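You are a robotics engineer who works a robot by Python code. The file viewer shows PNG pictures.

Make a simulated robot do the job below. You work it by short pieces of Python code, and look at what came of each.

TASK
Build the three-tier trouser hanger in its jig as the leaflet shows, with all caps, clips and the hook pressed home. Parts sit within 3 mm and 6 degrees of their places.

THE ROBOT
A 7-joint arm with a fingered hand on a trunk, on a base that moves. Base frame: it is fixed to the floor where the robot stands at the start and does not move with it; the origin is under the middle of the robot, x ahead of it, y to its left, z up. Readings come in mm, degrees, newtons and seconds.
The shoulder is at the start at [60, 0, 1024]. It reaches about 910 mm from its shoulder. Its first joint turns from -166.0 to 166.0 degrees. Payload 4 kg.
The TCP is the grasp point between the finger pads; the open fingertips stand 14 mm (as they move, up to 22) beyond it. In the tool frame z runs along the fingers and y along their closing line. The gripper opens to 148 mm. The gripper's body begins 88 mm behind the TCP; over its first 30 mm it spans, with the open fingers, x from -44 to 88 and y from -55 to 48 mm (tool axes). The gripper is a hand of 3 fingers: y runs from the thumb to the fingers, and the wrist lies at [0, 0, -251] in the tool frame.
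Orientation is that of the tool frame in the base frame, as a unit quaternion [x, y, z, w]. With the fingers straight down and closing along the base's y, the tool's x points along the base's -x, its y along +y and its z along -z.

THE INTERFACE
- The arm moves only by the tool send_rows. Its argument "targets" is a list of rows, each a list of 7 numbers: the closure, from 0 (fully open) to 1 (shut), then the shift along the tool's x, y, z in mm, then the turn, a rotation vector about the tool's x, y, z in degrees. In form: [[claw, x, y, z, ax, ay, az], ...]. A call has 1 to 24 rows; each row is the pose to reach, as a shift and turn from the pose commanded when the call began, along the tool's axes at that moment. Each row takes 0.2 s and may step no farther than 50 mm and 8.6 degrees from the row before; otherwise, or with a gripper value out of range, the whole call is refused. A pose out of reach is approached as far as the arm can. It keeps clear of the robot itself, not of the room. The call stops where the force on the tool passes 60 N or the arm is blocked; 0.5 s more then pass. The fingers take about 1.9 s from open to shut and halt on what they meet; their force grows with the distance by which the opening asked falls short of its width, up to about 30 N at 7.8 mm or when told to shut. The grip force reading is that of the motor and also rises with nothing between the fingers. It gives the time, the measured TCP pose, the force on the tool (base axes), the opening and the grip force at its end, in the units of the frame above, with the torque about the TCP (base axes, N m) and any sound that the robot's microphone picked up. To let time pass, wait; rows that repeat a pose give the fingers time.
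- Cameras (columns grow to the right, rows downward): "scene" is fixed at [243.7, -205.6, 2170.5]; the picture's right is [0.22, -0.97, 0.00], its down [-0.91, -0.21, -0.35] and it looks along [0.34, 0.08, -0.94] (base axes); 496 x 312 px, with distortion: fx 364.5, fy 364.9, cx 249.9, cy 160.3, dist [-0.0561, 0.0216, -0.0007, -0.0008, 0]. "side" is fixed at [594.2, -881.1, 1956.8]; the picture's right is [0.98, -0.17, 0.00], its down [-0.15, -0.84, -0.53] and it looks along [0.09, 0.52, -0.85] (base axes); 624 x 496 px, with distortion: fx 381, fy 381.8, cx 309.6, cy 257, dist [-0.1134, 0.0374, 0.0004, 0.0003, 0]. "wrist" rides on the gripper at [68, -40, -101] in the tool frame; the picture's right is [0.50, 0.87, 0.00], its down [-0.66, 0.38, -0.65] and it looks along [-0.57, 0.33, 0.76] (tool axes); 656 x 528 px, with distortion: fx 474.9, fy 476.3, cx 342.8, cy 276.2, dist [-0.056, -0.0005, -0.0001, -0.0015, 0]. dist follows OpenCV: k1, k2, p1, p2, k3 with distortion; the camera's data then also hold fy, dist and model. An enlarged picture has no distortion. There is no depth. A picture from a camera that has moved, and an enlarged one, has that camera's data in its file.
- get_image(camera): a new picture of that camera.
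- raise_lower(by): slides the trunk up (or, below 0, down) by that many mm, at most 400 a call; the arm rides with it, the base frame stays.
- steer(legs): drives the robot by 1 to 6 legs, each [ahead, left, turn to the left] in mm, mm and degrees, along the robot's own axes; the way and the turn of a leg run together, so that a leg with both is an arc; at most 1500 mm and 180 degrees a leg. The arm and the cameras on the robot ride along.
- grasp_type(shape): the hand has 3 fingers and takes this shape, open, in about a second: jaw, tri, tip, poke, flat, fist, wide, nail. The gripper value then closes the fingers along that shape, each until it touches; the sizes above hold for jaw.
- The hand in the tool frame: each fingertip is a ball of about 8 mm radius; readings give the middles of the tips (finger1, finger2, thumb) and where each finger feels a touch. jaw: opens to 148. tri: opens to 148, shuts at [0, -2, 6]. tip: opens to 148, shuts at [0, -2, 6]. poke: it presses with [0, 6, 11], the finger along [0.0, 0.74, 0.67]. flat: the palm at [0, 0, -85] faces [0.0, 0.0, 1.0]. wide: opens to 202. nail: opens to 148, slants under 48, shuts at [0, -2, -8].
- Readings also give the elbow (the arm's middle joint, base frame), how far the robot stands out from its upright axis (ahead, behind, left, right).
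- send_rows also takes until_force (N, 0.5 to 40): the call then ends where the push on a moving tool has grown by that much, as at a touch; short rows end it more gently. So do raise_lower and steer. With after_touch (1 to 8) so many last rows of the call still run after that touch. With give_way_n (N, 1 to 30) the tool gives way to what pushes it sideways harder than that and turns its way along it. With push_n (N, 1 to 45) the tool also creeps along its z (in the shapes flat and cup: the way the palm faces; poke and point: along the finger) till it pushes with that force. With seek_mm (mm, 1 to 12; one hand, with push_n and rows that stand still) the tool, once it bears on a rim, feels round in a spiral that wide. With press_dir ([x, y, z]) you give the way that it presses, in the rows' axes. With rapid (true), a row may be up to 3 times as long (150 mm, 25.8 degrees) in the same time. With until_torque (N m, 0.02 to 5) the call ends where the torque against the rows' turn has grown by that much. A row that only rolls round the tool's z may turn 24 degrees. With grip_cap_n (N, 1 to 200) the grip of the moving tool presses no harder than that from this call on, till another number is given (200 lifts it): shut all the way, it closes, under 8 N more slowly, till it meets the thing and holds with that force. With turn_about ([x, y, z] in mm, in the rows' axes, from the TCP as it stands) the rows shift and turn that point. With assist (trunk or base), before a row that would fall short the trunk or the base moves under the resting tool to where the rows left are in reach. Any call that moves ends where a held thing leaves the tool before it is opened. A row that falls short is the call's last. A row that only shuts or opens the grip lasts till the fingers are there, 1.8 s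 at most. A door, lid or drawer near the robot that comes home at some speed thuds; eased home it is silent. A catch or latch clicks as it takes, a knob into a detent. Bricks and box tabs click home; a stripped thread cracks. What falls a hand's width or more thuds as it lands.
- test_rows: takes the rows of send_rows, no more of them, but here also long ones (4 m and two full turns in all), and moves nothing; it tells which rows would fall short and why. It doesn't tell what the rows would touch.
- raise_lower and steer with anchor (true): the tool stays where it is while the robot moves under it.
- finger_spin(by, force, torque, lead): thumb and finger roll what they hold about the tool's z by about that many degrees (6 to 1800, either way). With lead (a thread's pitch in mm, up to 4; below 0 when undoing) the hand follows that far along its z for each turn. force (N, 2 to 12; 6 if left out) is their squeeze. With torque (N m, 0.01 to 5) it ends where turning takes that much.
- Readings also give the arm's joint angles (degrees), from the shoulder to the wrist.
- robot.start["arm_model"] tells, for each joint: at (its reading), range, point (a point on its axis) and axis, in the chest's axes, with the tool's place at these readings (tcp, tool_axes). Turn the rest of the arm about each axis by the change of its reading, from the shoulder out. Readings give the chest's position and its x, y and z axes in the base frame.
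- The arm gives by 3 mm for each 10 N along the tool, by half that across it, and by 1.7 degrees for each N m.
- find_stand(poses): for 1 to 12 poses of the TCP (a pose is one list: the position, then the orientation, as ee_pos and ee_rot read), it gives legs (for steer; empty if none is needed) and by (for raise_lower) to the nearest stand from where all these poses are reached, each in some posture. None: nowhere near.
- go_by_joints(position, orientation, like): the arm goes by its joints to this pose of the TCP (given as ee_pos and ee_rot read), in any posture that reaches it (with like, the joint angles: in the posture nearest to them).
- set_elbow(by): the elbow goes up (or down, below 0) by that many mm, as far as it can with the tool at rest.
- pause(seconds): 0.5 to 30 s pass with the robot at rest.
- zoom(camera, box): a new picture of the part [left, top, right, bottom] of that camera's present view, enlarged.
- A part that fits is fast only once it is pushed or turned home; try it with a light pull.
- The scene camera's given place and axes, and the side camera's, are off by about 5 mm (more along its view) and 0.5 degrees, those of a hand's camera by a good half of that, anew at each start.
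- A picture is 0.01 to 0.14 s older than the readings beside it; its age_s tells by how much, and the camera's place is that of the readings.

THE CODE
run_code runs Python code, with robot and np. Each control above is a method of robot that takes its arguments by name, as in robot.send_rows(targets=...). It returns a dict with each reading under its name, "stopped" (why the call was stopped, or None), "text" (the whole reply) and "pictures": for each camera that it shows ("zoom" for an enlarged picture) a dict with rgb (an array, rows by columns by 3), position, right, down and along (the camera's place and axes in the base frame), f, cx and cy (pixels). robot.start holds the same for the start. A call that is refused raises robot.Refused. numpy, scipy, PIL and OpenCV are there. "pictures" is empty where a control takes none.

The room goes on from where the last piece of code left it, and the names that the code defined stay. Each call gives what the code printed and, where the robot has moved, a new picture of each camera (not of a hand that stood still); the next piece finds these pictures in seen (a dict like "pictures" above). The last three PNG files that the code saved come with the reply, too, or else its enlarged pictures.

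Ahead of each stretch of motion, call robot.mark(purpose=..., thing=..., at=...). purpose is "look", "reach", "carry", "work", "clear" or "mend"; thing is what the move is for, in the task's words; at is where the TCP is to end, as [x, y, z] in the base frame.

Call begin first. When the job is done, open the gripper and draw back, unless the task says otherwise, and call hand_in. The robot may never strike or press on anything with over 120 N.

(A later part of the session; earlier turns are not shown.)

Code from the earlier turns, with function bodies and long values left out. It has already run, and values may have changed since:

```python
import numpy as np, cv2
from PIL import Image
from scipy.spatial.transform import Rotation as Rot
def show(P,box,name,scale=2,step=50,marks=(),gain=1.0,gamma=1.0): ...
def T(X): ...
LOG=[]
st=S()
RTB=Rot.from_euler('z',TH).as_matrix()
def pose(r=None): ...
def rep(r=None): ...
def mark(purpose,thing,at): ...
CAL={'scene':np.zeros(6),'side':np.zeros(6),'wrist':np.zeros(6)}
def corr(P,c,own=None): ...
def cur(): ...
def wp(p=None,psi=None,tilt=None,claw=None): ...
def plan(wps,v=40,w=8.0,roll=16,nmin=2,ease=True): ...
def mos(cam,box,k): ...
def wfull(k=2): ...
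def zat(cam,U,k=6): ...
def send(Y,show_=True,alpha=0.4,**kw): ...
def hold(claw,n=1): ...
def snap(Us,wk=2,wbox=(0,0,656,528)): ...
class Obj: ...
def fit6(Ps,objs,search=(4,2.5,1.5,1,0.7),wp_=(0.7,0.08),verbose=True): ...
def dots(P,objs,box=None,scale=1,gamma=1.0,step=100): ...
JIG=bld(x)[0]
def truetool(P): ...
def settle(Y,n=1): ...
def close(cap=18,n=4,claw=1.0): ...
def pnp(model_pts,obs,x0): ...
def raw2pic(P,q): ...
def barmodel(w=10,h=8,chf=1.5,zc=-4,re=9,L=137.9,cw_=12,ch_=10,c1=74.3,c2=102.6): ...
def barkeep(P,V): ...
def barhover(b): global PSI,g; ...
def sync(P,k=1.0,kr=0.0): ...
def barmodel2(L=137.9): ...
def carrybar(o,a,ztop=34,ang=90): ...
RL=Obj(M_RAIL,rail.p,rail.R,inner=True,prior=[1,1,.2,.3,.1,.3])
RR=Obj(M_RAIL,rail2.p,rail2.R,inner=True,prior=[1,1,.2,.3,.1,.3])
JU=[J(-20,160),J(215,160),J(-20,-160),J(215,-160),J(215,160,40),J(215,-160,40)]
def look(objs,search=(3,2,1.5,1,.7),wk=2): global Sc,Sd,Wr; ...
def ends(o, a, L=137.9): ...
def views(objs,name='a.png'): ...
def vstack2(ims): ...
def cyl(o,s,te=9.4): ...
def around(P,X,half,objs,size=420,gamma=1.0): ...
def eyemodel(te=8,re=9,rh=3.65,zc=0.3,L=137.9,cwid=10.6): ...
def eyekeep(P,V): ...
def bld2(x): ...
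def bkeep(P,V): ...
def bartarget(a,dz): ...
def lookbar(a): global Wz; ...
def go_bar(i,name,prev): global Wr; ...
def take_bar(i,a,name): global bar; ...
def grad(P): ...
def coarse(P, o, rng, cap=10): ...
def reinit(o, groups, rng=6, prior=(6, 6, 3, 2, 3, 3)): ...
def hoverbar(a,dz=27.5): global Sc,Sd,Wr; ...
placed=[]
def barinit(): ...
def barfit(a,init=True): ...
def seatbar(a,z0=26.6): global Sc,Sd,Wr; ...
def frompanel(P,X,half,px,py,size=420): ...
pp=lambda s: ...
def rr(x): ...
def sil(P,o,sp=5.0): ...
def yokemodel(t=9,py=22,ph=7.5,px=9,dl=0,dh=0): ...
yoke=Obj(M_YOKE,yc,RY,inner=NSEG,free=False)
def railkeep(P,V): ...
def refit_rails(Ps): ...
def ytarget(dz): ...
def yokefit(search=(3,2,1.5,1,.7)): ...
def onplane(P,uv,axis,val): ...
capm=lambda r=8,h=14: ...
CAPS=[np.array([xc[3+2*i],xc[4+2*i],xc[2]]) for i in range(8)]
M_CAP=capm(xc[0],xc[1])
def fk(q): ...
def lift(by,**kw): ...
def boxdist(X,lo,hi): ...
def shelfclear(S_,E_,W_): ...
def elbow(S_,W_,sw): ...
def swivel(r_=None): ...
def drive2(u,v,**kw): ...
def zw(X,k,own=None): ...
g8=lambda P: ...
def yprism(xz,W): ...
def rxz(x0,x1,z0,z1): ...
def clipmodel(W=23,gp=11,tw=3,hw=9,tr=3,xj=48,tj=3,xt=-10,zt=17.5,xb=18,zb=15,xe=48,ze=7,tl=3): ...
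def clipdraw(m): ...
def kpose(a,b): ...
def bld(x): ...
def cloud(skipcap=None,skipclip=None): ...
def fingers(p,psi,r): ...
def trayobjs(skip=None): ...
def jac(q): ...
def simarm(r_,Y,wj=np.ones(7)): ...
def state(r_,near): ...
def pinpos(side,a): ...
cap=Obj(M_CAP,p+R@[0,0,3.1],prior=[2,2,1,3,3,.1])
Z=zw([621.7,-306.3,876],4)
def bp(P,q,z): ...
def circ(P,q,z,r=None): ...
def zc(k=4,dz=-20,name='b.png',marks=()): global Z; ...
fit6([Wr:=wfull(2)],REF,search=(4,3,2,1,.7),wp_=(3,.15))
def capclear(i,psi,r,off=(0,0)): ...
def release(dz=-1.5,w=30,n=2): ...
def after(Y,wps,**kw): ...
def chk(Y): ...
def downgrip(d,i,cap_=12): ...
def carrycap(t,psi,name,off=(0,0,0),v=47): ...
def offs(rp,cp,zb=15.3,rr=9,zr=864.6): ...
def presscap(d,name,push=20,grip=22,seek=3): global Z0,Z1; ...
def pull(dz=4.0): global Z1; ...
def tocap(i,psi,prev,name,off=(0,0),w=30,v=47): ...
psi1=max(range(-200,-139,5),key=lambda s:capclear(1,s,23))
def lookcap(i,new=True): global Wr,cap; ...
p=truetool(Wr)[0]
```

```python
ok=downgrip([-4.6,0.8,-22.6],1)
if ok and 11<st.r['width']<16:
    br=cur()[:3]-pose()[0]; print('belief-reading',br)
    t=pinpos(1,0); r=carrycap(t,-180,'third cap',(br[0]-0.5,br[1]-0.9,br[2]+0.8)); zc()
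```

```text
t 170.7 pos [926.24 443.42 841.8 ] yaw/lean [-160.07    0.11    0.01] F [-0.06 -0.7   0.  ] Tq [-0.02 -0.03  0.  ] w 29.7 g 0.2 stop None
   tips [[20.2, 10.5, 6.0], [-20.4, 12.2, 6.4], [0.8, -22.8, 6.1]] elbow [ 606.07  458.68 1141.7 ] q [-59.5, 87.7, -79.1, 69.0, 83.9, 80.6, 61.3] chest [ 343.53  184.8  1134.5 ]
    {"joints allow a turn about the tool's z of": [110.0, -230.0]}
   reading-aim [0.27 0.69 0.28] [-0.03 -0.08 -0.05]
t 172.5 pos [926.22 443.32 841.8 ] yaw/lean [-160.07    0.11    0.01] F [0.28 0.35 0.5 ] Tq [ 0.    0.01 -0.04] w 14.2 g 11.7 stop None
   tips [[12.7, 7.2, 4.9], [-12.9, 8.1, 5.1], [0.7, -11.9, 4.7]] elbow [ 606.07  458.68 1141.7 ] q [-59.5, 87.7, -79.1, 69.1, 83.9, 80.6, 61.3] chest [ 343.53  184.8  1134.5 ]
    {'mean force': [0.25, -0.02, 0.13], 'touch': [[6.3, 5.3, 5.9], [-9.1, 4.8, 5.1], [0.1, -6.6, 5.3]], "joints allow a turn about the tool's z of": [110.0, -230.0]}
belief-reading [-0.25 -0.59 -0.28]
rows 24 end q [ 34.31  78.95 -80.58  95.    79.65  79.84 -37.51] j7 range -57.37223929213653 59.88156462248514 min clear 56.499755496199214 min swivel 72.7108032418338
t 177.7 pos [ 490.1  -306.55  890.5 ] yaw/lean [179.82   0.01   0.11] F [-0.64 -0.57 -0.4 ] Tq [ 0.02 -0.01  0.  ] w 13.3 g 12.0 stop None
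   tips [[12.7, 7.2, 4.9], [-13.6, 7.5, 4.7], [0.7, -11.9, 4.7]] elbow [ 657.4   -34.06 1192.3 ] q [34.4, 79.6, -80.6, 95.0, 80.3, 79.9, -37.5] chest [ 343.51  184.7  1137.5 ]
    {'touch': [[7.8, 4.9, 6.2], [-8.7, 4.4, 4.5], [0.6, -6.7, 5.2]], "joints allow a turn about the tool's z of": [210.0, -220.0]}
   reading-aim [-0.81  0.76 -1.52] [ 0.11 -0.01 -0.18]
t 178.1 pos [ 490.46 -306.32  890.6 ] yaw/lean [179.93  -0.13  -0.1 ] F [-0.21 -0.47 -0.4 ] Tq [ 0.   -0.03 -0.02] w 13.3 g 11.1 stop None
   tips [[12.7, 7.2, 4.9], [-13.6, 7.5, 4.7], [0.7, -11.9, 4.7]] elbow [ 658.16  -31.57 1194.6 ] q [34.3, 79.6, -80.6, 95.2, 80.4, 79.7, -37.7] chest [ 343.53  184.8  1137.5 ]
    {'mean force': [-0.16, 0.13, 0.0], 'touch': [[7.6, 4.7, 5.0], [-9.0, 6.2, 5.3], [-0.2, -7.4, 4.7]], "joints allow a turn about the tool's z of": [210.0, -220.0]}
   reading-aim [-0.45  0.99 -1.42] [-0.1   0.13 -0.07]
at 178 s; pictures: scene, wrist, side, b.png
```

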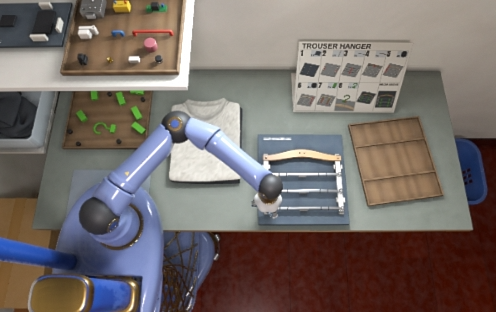

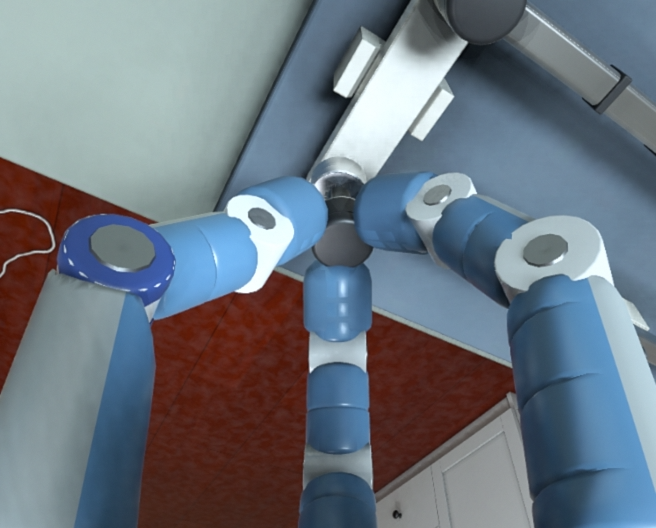

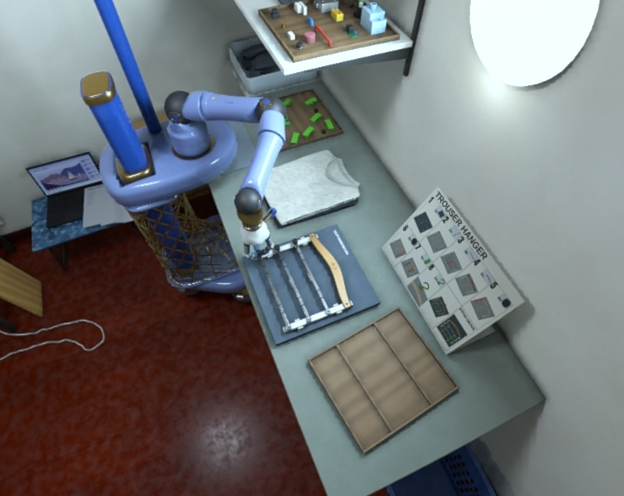

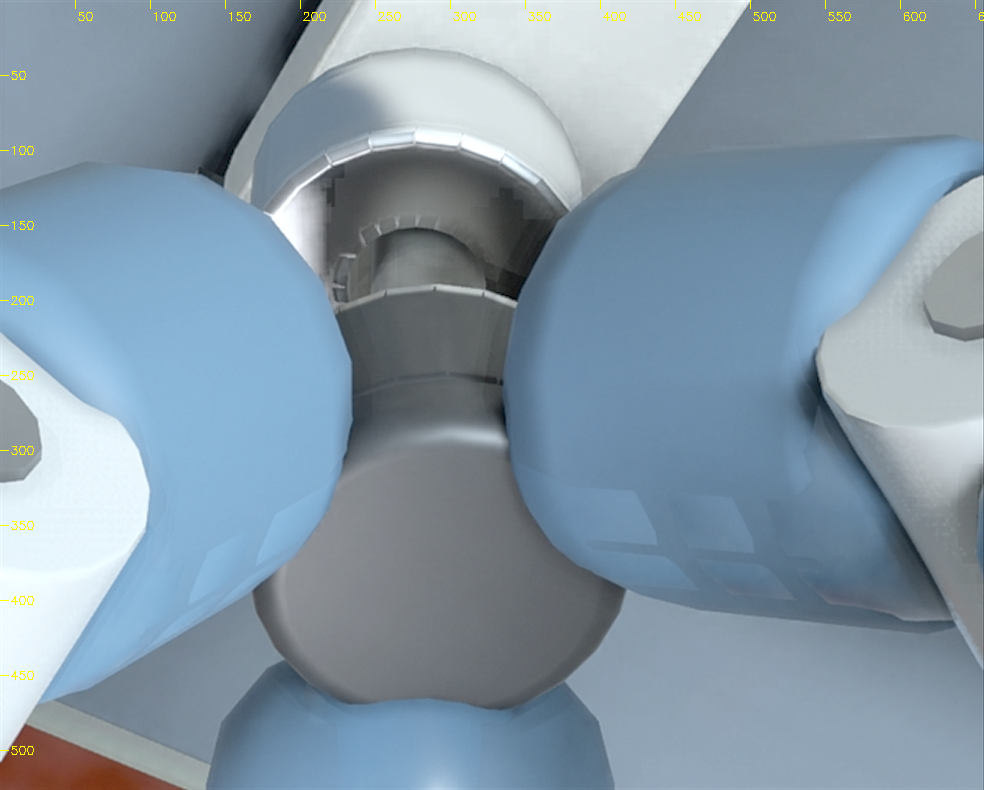

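```python
d=offs([(176,141),(191,121),(217,102),(245,90),(276,85),(307,89),(337,100),(362,121),(379,139)],[(226,203),(258,192),(291,189),(323,192),(344,199)])
Rt=truetool(Z)[1]; right=RTB.T@Z.R[:,0]
d=d+right[:2]*0.6; print(d)
if np.linalg.norm(d)<3.5: presscap(d,'third cap')
```

```text
tool [ 490.81 -307.02  890.9 ] ring (array([ 490.27, -307.1 ]), np.float64(0.18)) cap (array([ 489.11, -308.68]), np.float64(0.06)) shift [1.15 1.59]
[1.45 1.07]
time: 187.1
ee_pos: [545.6, -190.6, 872.2]
ee_rot: [0.993, 0.117, 0.021, 0.015]
ft_force: [0.4, 3.0, 7.6]
mean force: [-0.7, 0.51, 6.46]
wrist_torque: [-0.07, -0.05, 0.0]
width: 13.9
grasp_force: 22.3
shape: jaw
fingertips: [[7.8, 5.3, 2.8], [-11.5, 6.1, 4.4], [0.3, -9.1, 4.4]]
touch: [[5.1, 6.8, 9.
t 187.1 pos [ 490.35 -305.88  872.2 ] yaw/lean [-179.3     2.21   -1.96] F [1.05 2.84 7.6 ] Tq [-0.08 -0.03  0.  ] w 13.9 g 22.3 stop stopped in row 3: it sank and bears again, or is held from two sides; the commanded pose is now the measured one
   tips [[7.8, 5.3, 2.8], [-11.5, 6.1, 4.4], [0.3, -9.1, 4.4]] elbow [ 655.16  -33.04 1196.3 ] q [34.8, 78.7, -77.0, 97.7, 83.2, 75.7, -41.5] chest [ 344.08  186.31 1138.4 ]
    {'mean force': [-0.7, 0.51, 6.46], 'touch': [[5.1, 6.8, 9.3], [-9.1, 4.9, 4.5], [-0.7, -7.0, 3.7]], "joints allow a turn about the tool's z of": [210.0, -130.0], 'the tool went since the first touch': [-1.9, -0.4, -8.1], 'heard': 'pop', 'stopped in row 3': 'it sank and bears again, or is held from two sides; the commanded pose is now the measured one'}
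at 187 s; pictures: scene, wrist, side, b.png
```

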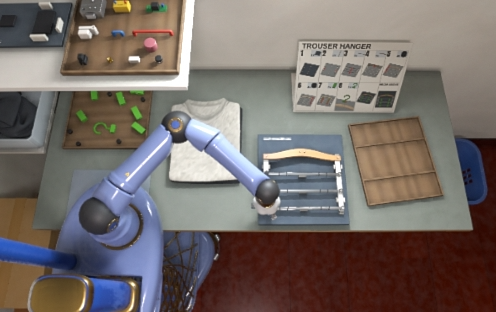

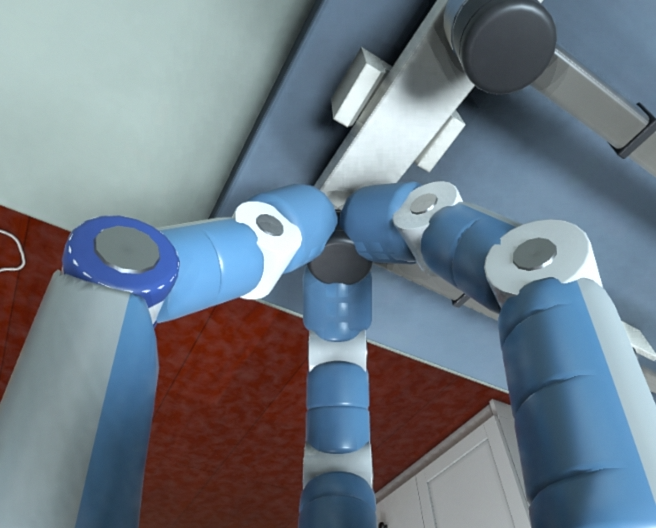

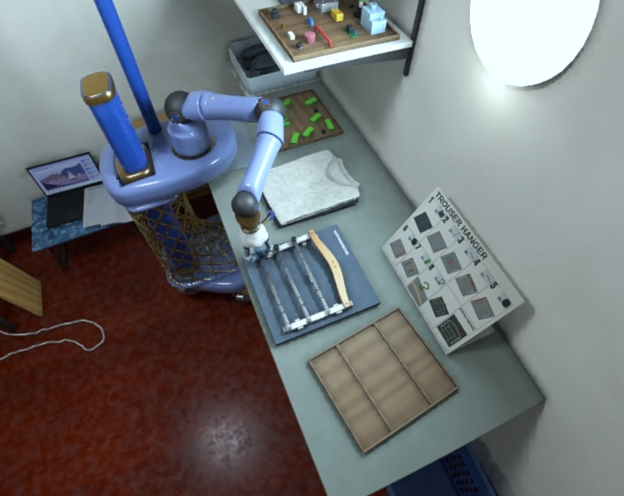

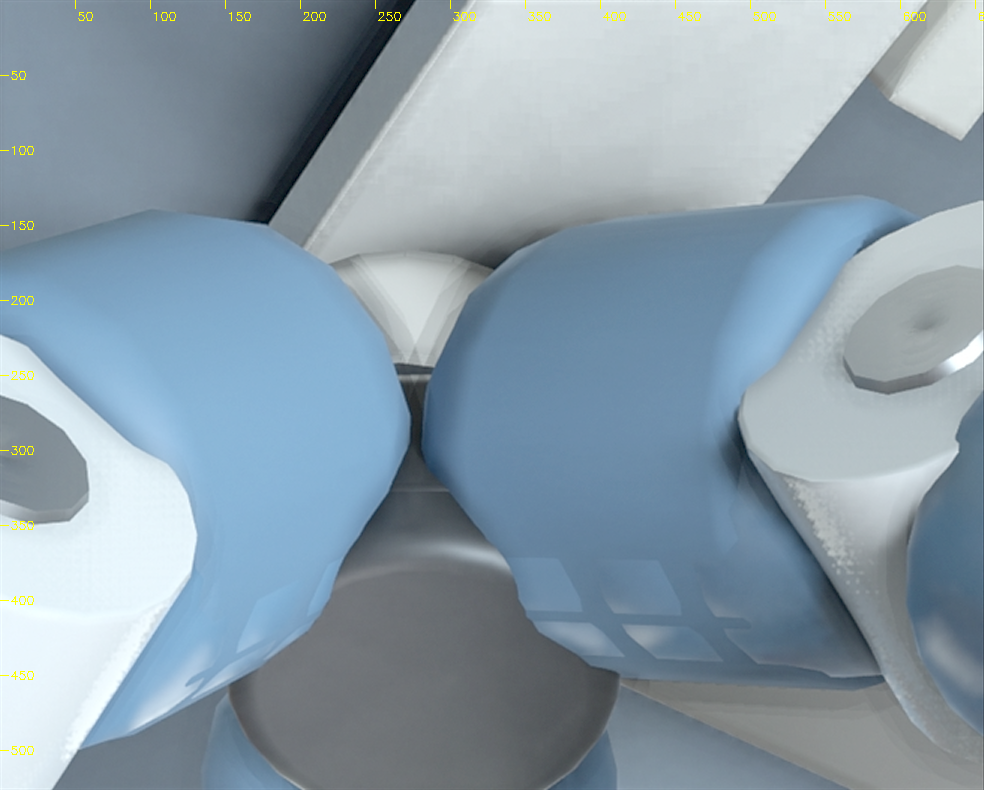

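```python
print(r['text'] if False else st.r['text'])
Sc,Sd,Wr=snap(JU,2)
print(Sc.rgb.shape,Sd.rgb.shape)
Image.fromarray(dots(Sd,[RL,RR,yoke]+placed,None,1.2,.8)).save('a.png')
Image.fromarray(dots(Sc,[RL,RR,yoke]+placed,None,1.2,.8)).save('b.png')
Image.fromarray(dots(Wr,[RL,JIG],None,.9,.7)).save('c.png')
```

```text
time: 187.1
ee_pos: [545.6, -190.6, 872.2]
ee_rot: [0.993, 0.117, 0.021, 0.015]
ft_force: [0.4, 3.0, 7.6]
mean force: [-0.7, 0.51, 6.46]
wrist_torque: [-0.07, -0.05, 0.0]
width: 13.9
grasp_force: 22.3
shape: jaw
fingertips: [[7.8, 5.3, 2.8], [-11.5, 6.1, 4.4], [0.3, -9.1, 4.4]]
touch: [[5.1, 6.8, 9.3], [-9.1, 4.9, 4.5], [-0.7, -7.0, 3.7]]
joint angles: [34.8, 78.7, -77.0, 97.7, 83.2, 75.7, -41.5]
elbow: [646.4, 111.8, 1196.3]
joints allow a turn about the tool's z of: [210.0, -130.0]
the tool went since the first touch: [-1.9, -0.4, -8.1]
trunk travel left (down, up): [-573.0, 17.0]
robot x, y, heading: [297.4, 253.5, 12.9]
stands out: [391.0, 331.0, 327.0, 538.0]
chest position: [294.7, 257.4, 1138.4]
chest axes: [[0.9756, 0.2195, 0.0002], [-0.2195, 0.9756, -0.0004], [-0.0003, 0.0004, 1.0]]
heard: pop
stopped in row 3: it sank and bears again, or is held from two sides; the commanded pose is now the measured one
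(482, 632, 3) (776, 732, 3)
at 187 s; pictures: a.png, b.png, c.png
```

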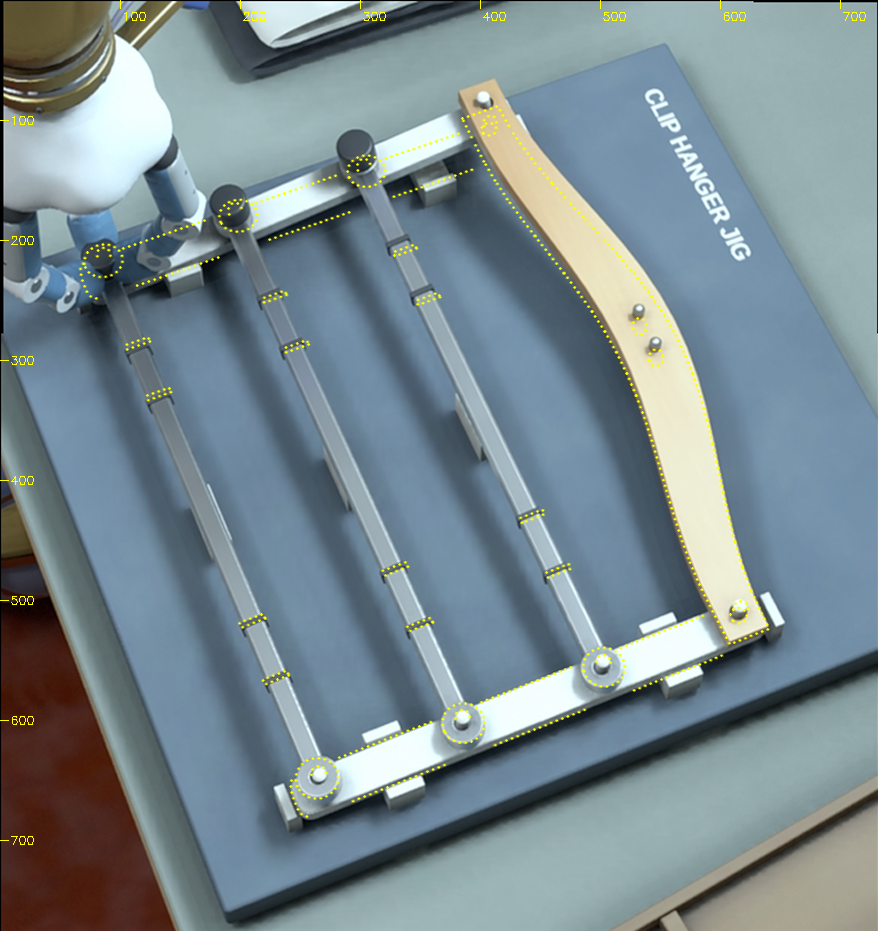

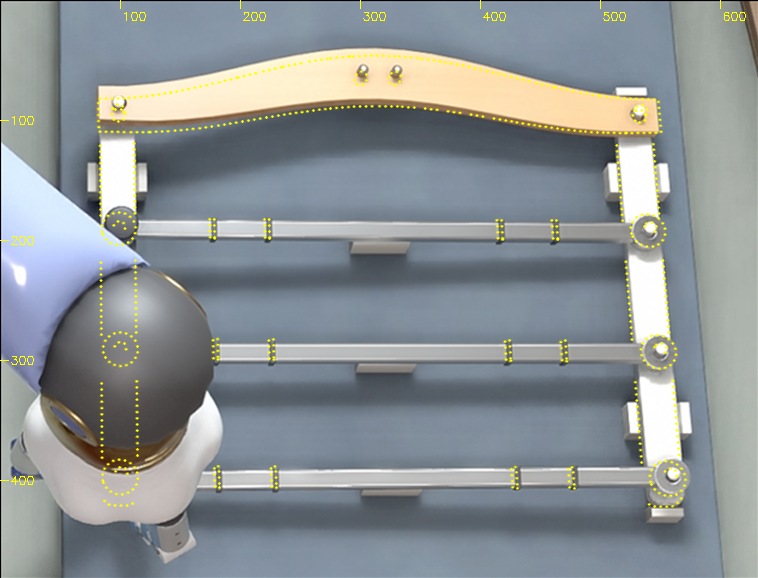

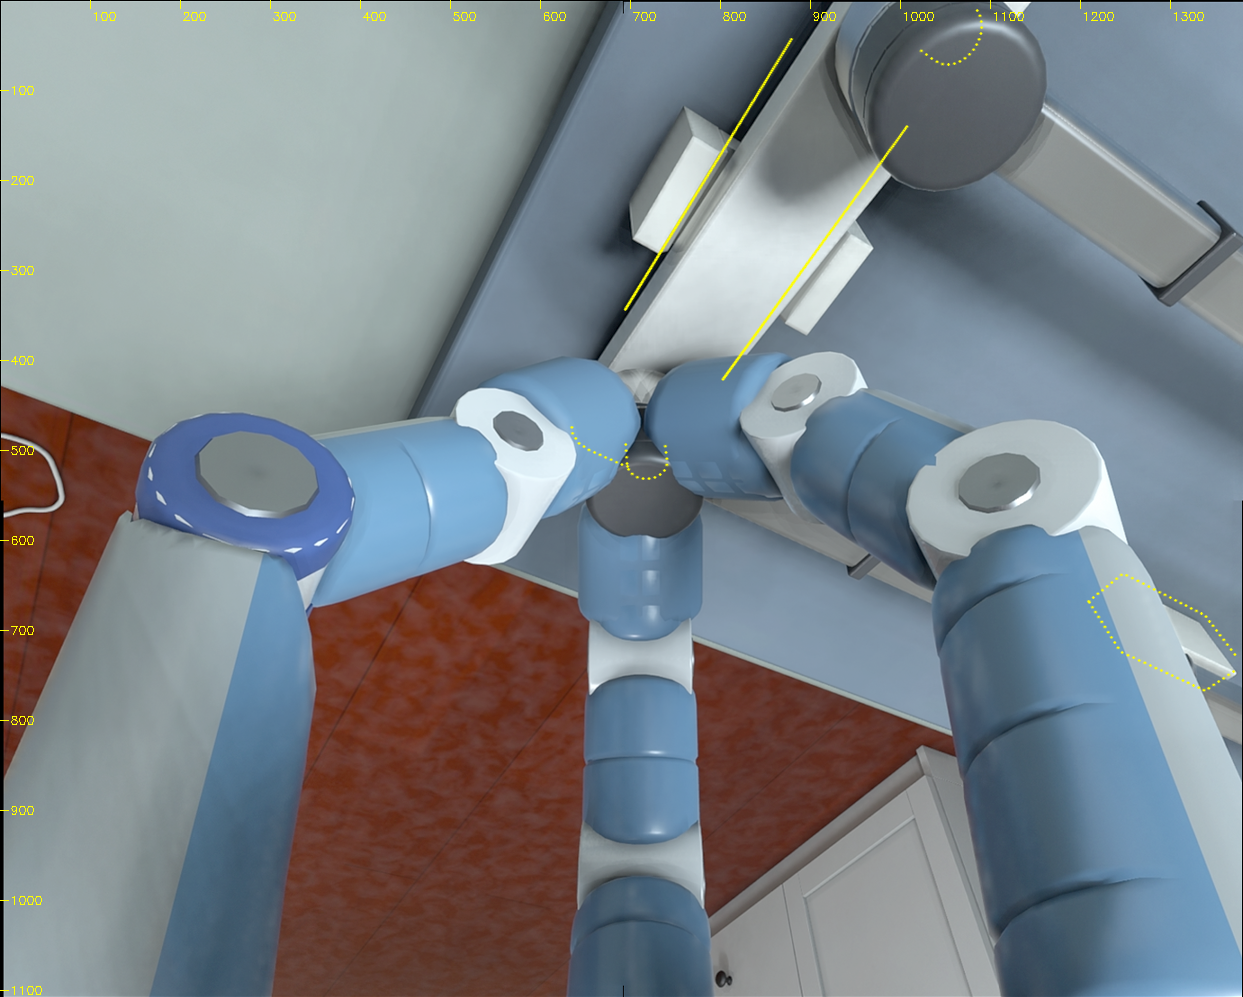

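```python
piv=RL.p+RL.R@[-73,0,-6]; dR=Rot.from_euler('y',-7.5,degrees=True).as_matrix()
oL=Obj(RL.m,piv+dR@(RL.p-piv),dR@RL.R,prior=[2,2,4,2,4,2]); oR=Obj(RR.m,RR.p.copy(),RR.R.copy(),prior=[2,2,3,2,2,2])
fit6([Sc,Sd,Wr],[oL,oR,JIG],search=(4,3,2,1.5,1,.7),wp_=(2,.15))
print([ (m.min(0),m.max(0)) for m in RL.m]); print([ (np.round(m.min(0),1),np.round(m.max(0),1)) for m in JIG.m],JIG.p)
A=zat('side',[520,-306,862],6); Bz=zat('side',[650,-306,875],6)
Image.fromarray(dots(Sd,[oL,oR],[0,0,560,330],2.5,.7)).save('a.png')
Image.fromarray(np.hstack([show(A,[150,130,480,400],None,scale=2.5,step=0,gamma=.7),show(Bz,[150,130,480,400],None,scale=2.5,step=0,gamma=.7)])).save('b.png')
```

```text
obj [ 588.67 -306.74  865.42] rpy [ 0.89 -6.62  0.75] +- [0.15 0.11 0.18 0.69 0.16 0.12]
obj [ 589.67 -581.95  856.  ] rpy [-0.5   0.01  0.45] +- [0.11 0.04 0.09 0.47 0.08 0.03]
wrist own [ 1.88  0.34 -0.32] [ 0.02 -0.03  0.06]
inliers [('scene', 74, 61), ('scene', 104, 88), ('scene', 65, 55), ('side', 153, 140), ('side', 211, 189), ('side', 88, 42), ('wrist', 17, 9), ('wrist', 13, 12)]
[(array([-109.28,   -8.91,   -8.02]), array([109.28,   8.91,   0.  ])), (array([-100.5,   -3. ,    0. ]), array([-94.5 ,   3.  ,  16.75])), (array([-35.5,  -3. ,   0. ]), array([-29.5 ,   3.  ,  16.75])), (array([29.5, -3. ,  0. ]), array([35.5 ,  3.  , 16.75])), (array([94.5, -3. ,  0. ]), array([100.5 ,   3.  ,  16.75]))]
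[(array([ -5. , -14.9, -15.4]), array([ 5. , 14.9,  0. ])), (array([ 60. , -14.9, -15.4]), array([70. , 14.9,  0. ])), (array([125. , -14.9, -15.4]), array([135. ,  14.9,   0. ])), (array([210. , -14.9, -15.4]), array([220. ,  14.9,   0. ]))] [ 492.48 -444.24  855.69]
at 187 s; pictures: a.png, b.png
```

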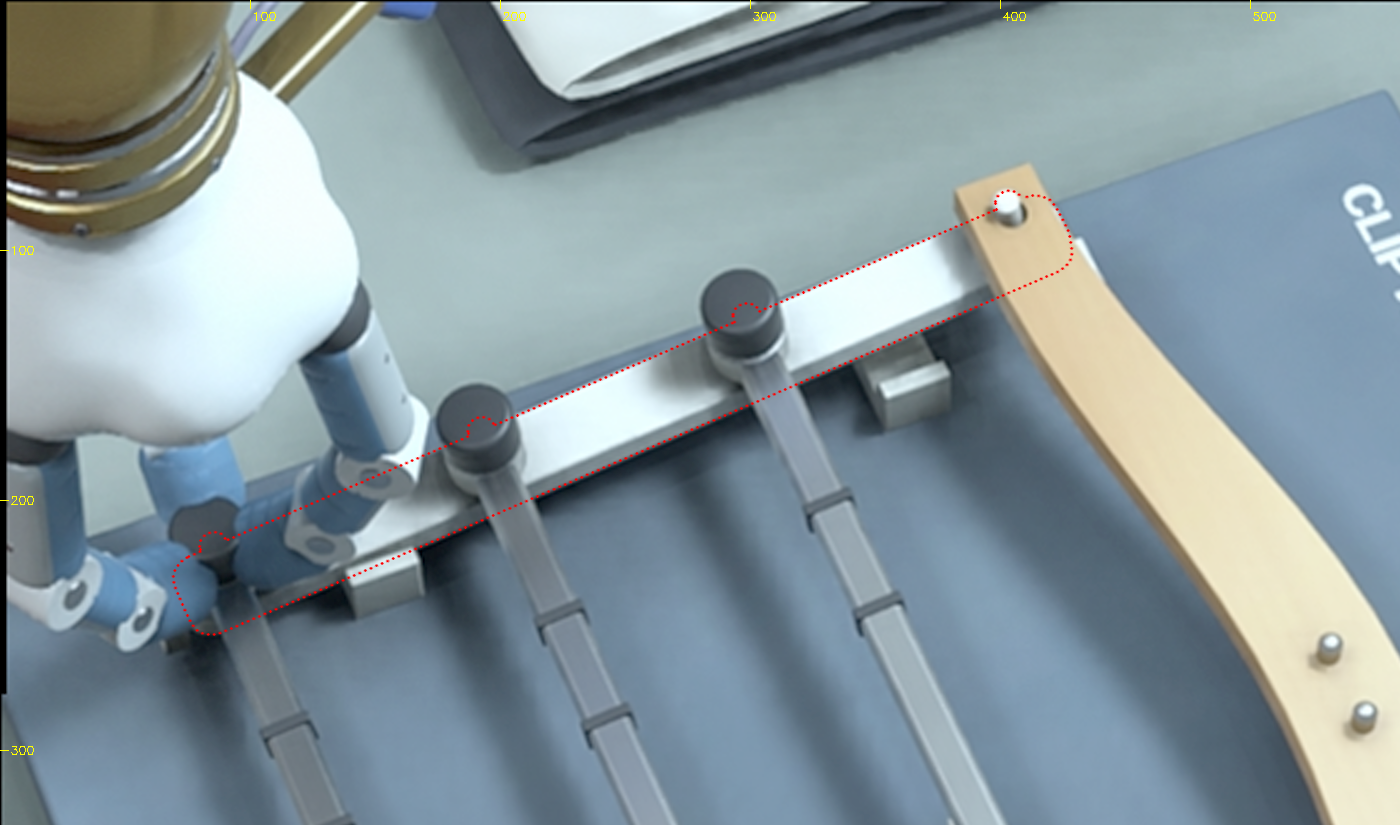

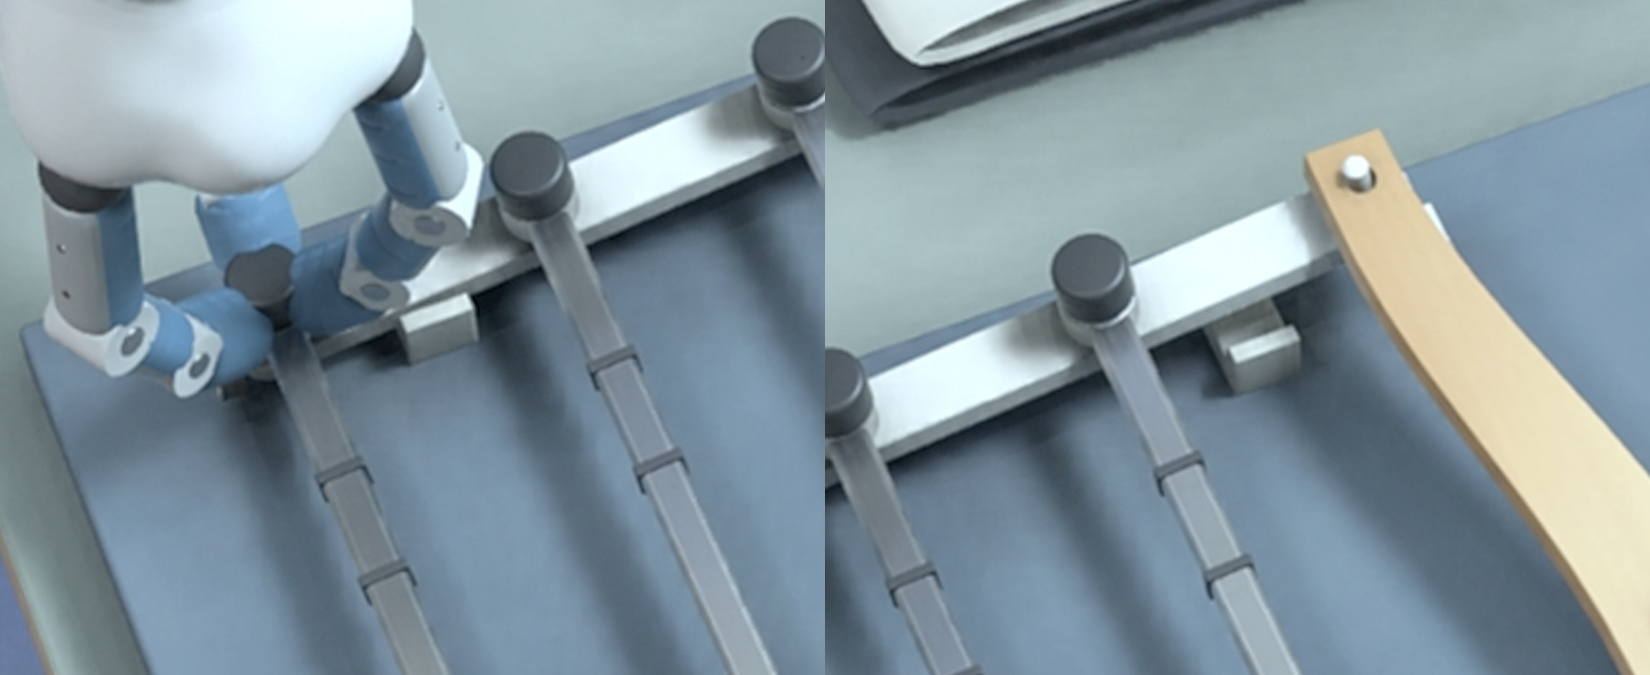

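```python
for l in LOG:
    if 'heard' in l: print(l['time'],l['heard'],T(l['ee_pos']))
print(robot.start['text'][:1500])
L1=zat('side',[1000,-560,950],6)
Lf=mos('scene',[295,38,412,115],6)
Image.fromarray(show(Lf,[0,0,Lf.rgb.shape[1],Lf.rgb.shape[0]],None,scale=2.2,step=0)).save('a.png')
```

```text
142.3 snap [ 622.22 -303.42  874.3 ]
162.2 snap [ 555.4  -305.17  876.  ]
187.1 pop [ 490.35 -305.88  872.2 ]
time: 0.0
ee_pos: [296.1, -180.4, 1118.4]
ee_rot: [-0.001, 1.0, 0.0, 0.0]
ft_force: [0.0, -0.3, 0.2]
wrist_torque: [-0.03, 0.0, -0.03]
width: 148.0
grasp_force: 0.1
shape: jaw
fingertips: [[71.2, 41.1, 5.7], [-71.3, 41.2, 6.0], [0.3, -81.9, 6.2]]
joint angles: [3.1, -12.8, -28.0, 106.1, -6.0, 85.3, -120.1]
elbow: [18.5, -13.9, 1358.1]
trunk travel left (down, up): [-459.0, 131.0]
robot x, y, heading: [1.0, 1.3, -0.2]
stands out: [378.0, 285.0, 326.0, 272.0]
chest position: [0.7, 0.4, 1024.4]
chest axes: [[1.0, 0.0, 0.0], [0.0, 1.0, 0.0], [0.0, 0.0, 1.0]]
at 187 s; pictures: a.png
```

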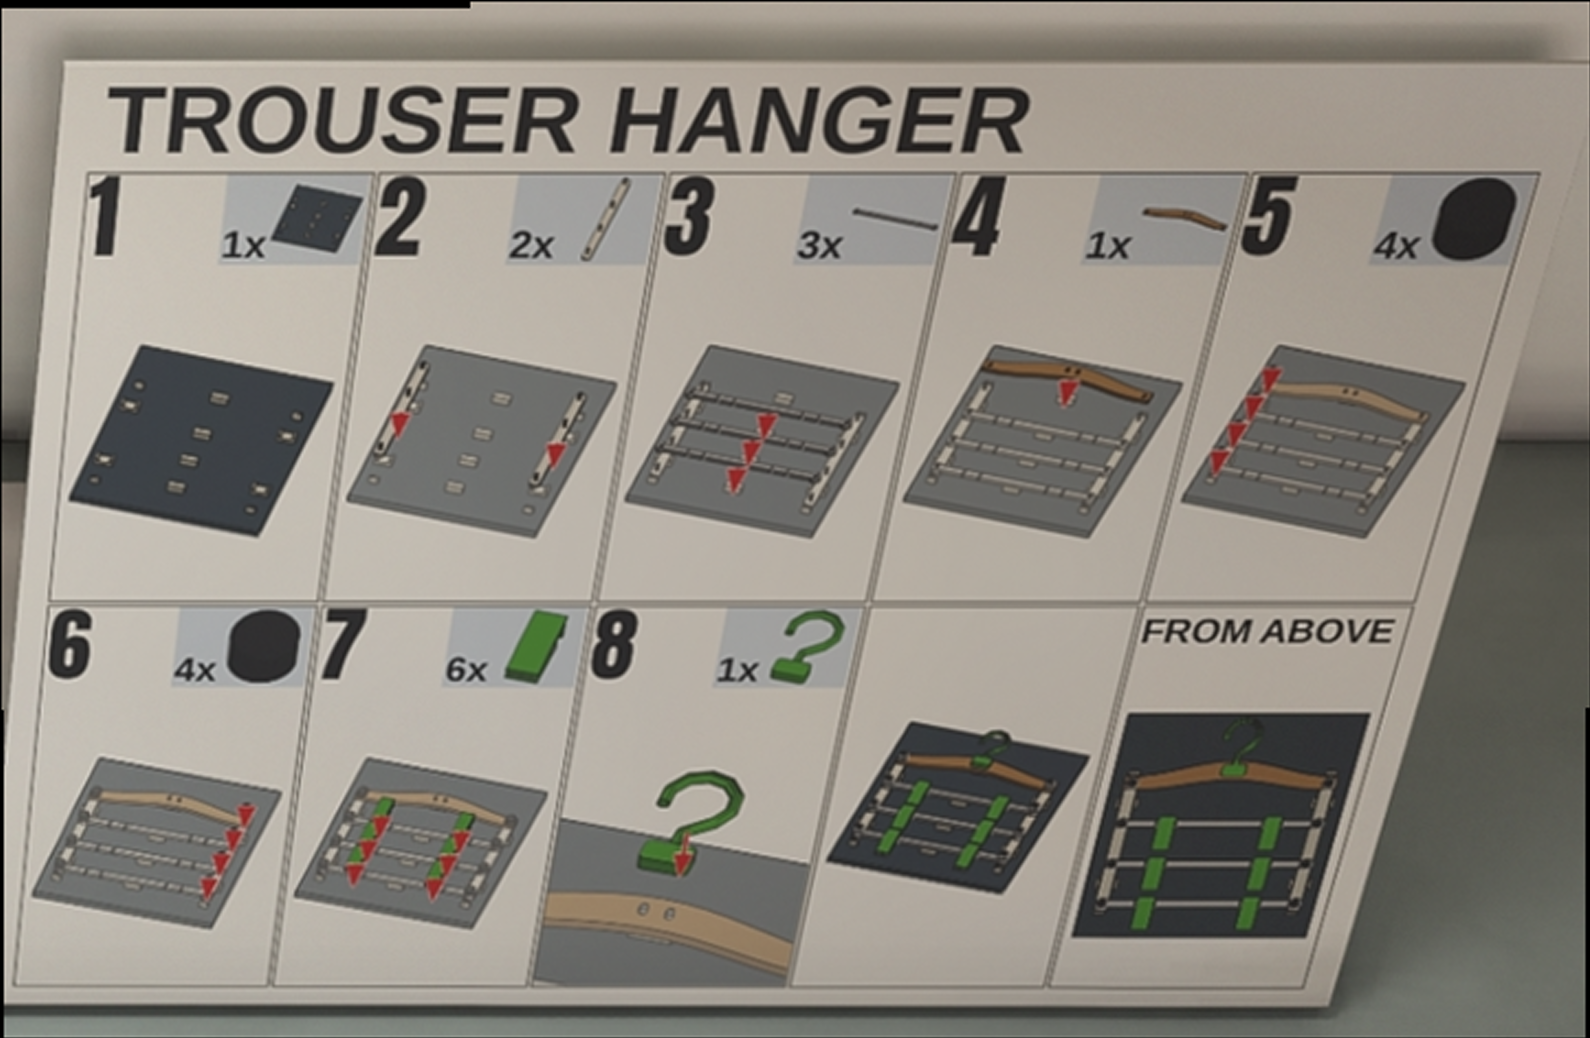

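```python
x=cur(); print(x)
e=x[:3]+[2.0,0.3,4.5]
mark('mend','left rail',e)
Y=plan([wp(e,-180,[0,0])],nmin=6,ease=False)
r=send(settle(Y),alpha=0,grip_cap_n=12)
Sc,Sd,Wr=snap(JU,2)
oL=Obj(RL.m,RL.p.copy(),RL.R.copy(),prior=[2,2,4,2,4,2]); oR=Obj(RR.m,RR.p.copy(),RR.R.copy(),prior=[2,2,3,2,2,2])
fit6([Sc,Sd,Wr],[oL,oR,JIG],search=(4,3,2,1.5,1,.7),wp_=(2,.15))
Image.fromarray(dots(Sd,[oL,oR],[0,0,560,330],2.5,.7)).save('a.png'); zc()
```

```text
[ 490.35 -305.88  872.2  -179.26   -1.96   -2.21    1.  ]
t 188.7 pos [ 491.41 -306.64  874.1 ] yaw/lean [-179.96   -0.13   -0.1 ] F [0.63 0.06 3.9 ] Tq [-0.01  0.02  0.05] w 13.5 g 12.1 stop None
   tips [[7.9, 3.7, 3.1], [-11.6, 5.6, 4.7], [0.4, -9.7, 3.8]] elbow [ 658.59  -32.38 1191.3 ] q [34.7, 79.5, -77.7, 94.8, 80.2, 77.0, -37.4] chest [ 344.31  185.96 1138.6 ]
    {'touch': [[6.3, 4.3, 5.8], [-10.8, 5.1, 3.4], [-0.8, -7.5, 3.8]], "joints allow a turn about the tool's z of": [210.0, -220.0]}
   reading-aim [-0.94 -1.05 -2.6 ] [-0.1   0.13  0.04]
obj [ 588.33 -306.12  859.1 ] rpy [ 1.29 -2.51  0.69] +- [0.21 0.09 0.14 0.73 0.12 0.06]
obj [ 589.73 -581.92  855.99] rpy [-0.57 -0.01  0.42] +- [0.12 0.04 0.09 0.47 0.09 0.03]
wrist own [-0.22  0.85 -0.14] [0.01 0.03 0.05]
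inliers [('scene', 67, 51), ('scene', 100, 83), ('scene', 75, 45), ('side', 135, 118), ('side', 213, 194), ('side', 86, 44), ('wrist', 338, 320), ('wrist', 5, 2)]
at 189 s; pictures: scene, wrist, side, a.png, b.png
```

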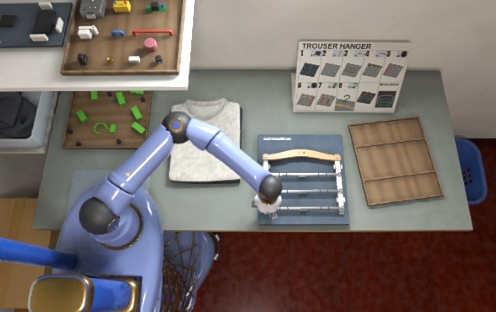

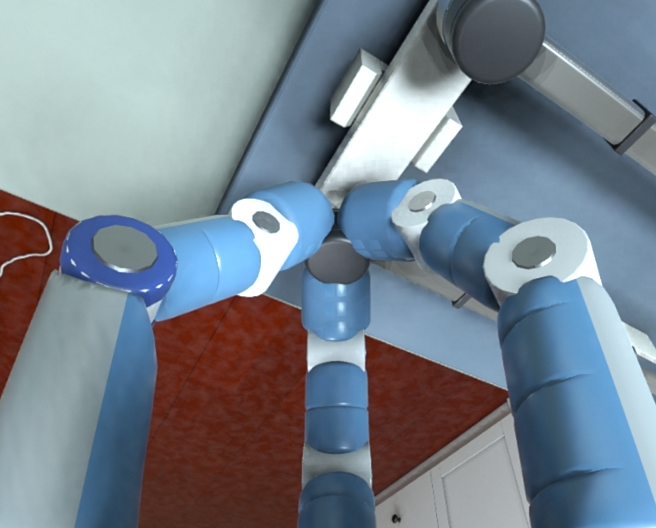

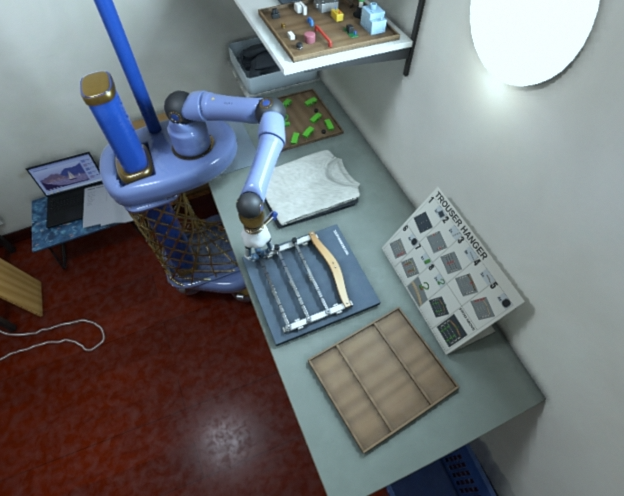

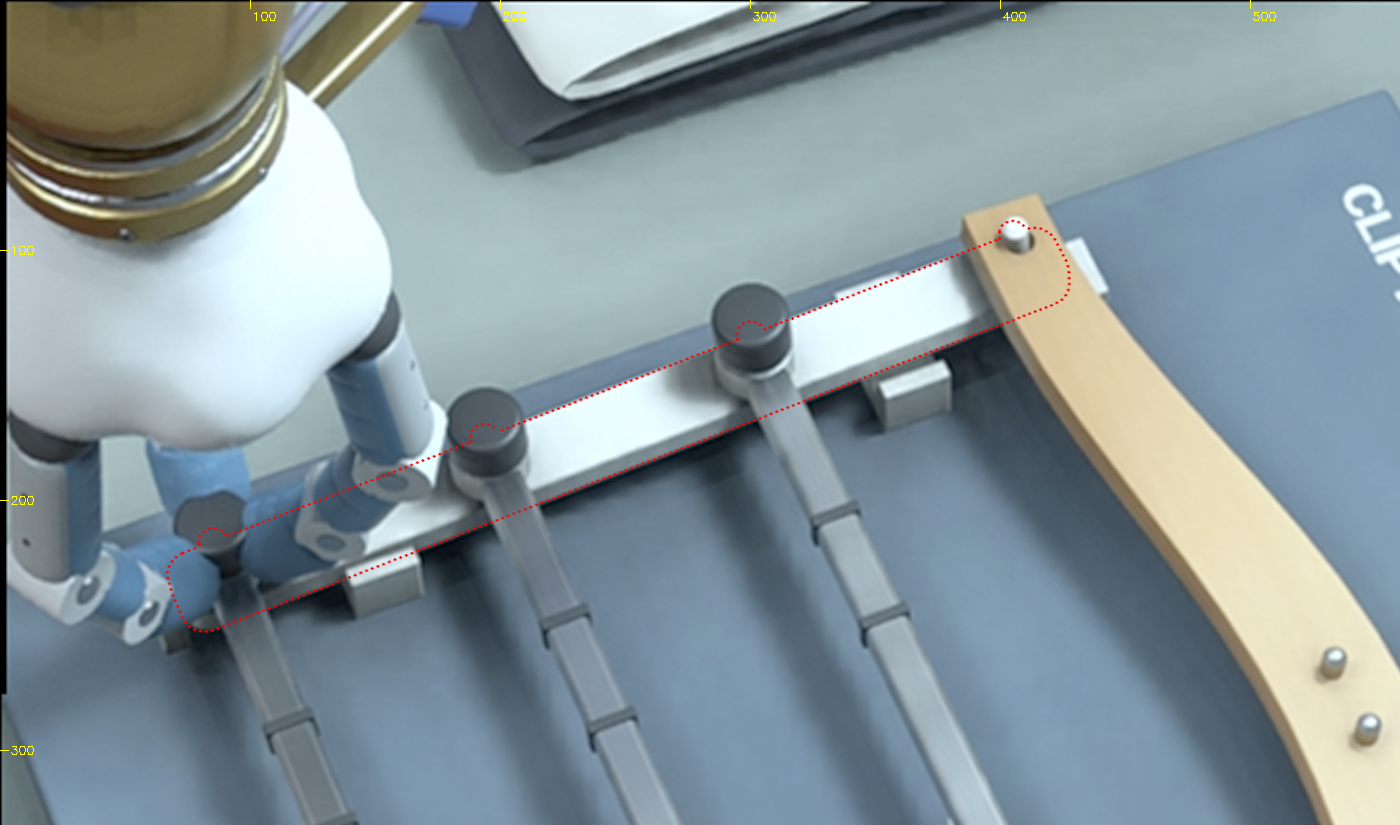

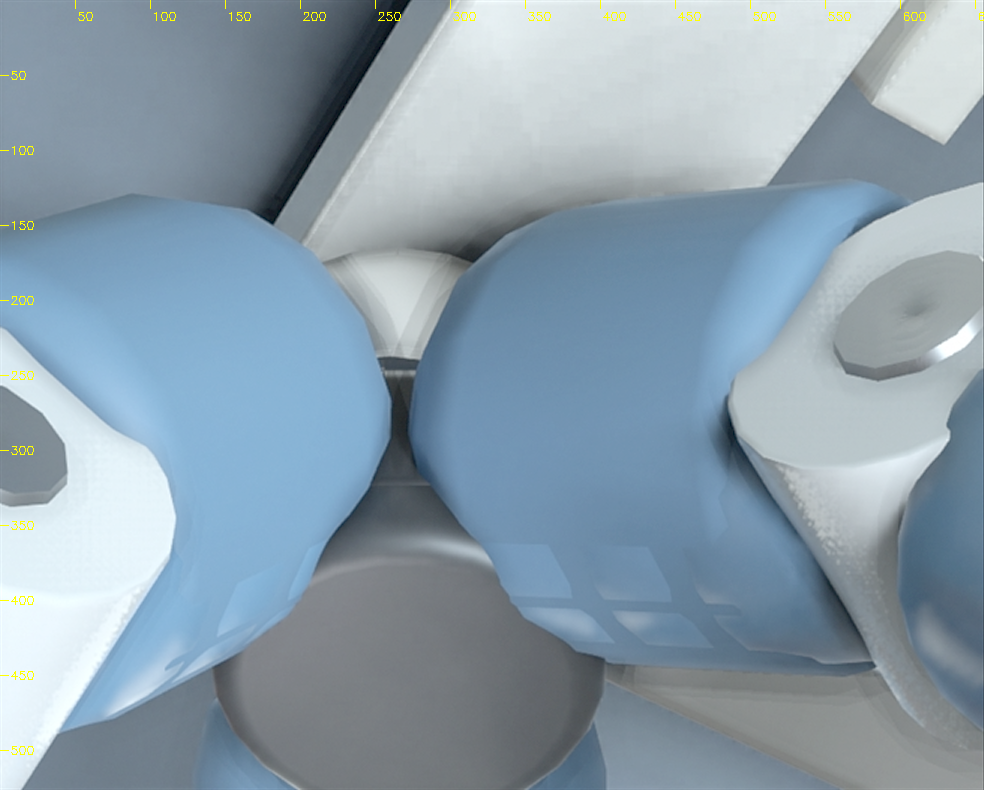

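```python
p,R=pose(); Z0=zw(p+R@[0,2,20],3)
x=cur(); e=x[:3]+[0.8,0.3,5.5]
mark('mend','left rail',e)
r=send(plan([wp(e)],nmin=4,ease=False),alpha=0,until_force=10)
Sc,Sd,Wr=snap(JU,2)
oL=Obj(RL.m,RL.p.copy(),RL.R.copy(),prior=[2,2,4,2,4,2]); oR=Obj(RR.m,RR.p.copy(),RR.R.copy(),prior=[2,2,3,2,2,2])
fit6([Sc,Sd,Wr],[oL,oR,JIG],search=(4,3,2,1.5,1,.7),wp_=(2,.15))
Image.fromarray(dots(Sd,[oL,oR],[0,0,560,330],2.5,.7)).save('a.png'); zc()
```

```text
t 190.1 pos [ 493.44 -307.2   878.9 ] yaw/lean [-179.96   -0.11    0.01] F [ 0.07  0.29 -0.3 ] Tq [-0.04 -0.03  0.  ] w 13.1 g 12.2 stop None
   tips [[7.6, 4.8, 3.2], [-12.5, 4.8, 5.6], [0.4, -9.7, 3.8]] elbow [ 656.48  -36.31 1194.4 ] q [34.6, 79.0, -78.0, 94.8, 79.6, 77.3, -37.2] chest [ 344.26  185.76 1138.6 ]
    {'touch': [[5.1, 3.8, 3.2], [-10.6, 3.1, 4.2], [-1.1, -7.2, 4.3]], "joints allow a turn about the tool's z of": [210.0, -220.0]}
   reading-aim [ 0.29 -1.91 -3.3 ] [0.01 0.11 0.04]
obj [ 589.85 -306.19  855.93] rpy [ 0.03 -0.13  0.48] +- [0.15 0.09 0.15 0.57 0.11 0.06]
obj [ 589.65 -581.92  855.94] rpy [-0.55  0.04  0.42] +- [0.1  0.04 0.09 0.48 0.09 0.03]
wrist own [2.2  1.12 0.03] [ 0.02 -0.03 -0.  ]
inliers [('scene', 55, 41), ('scene', 97, 82), ('scene', 69, 53), ('side', 144, 119), ('side', 210, 196), ('side', 87, 46), ('wrist', 251, 237), ('wrist', 14, 14)]
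at 190 s; pictures: scene, wrist, side, a.png, b.png
```

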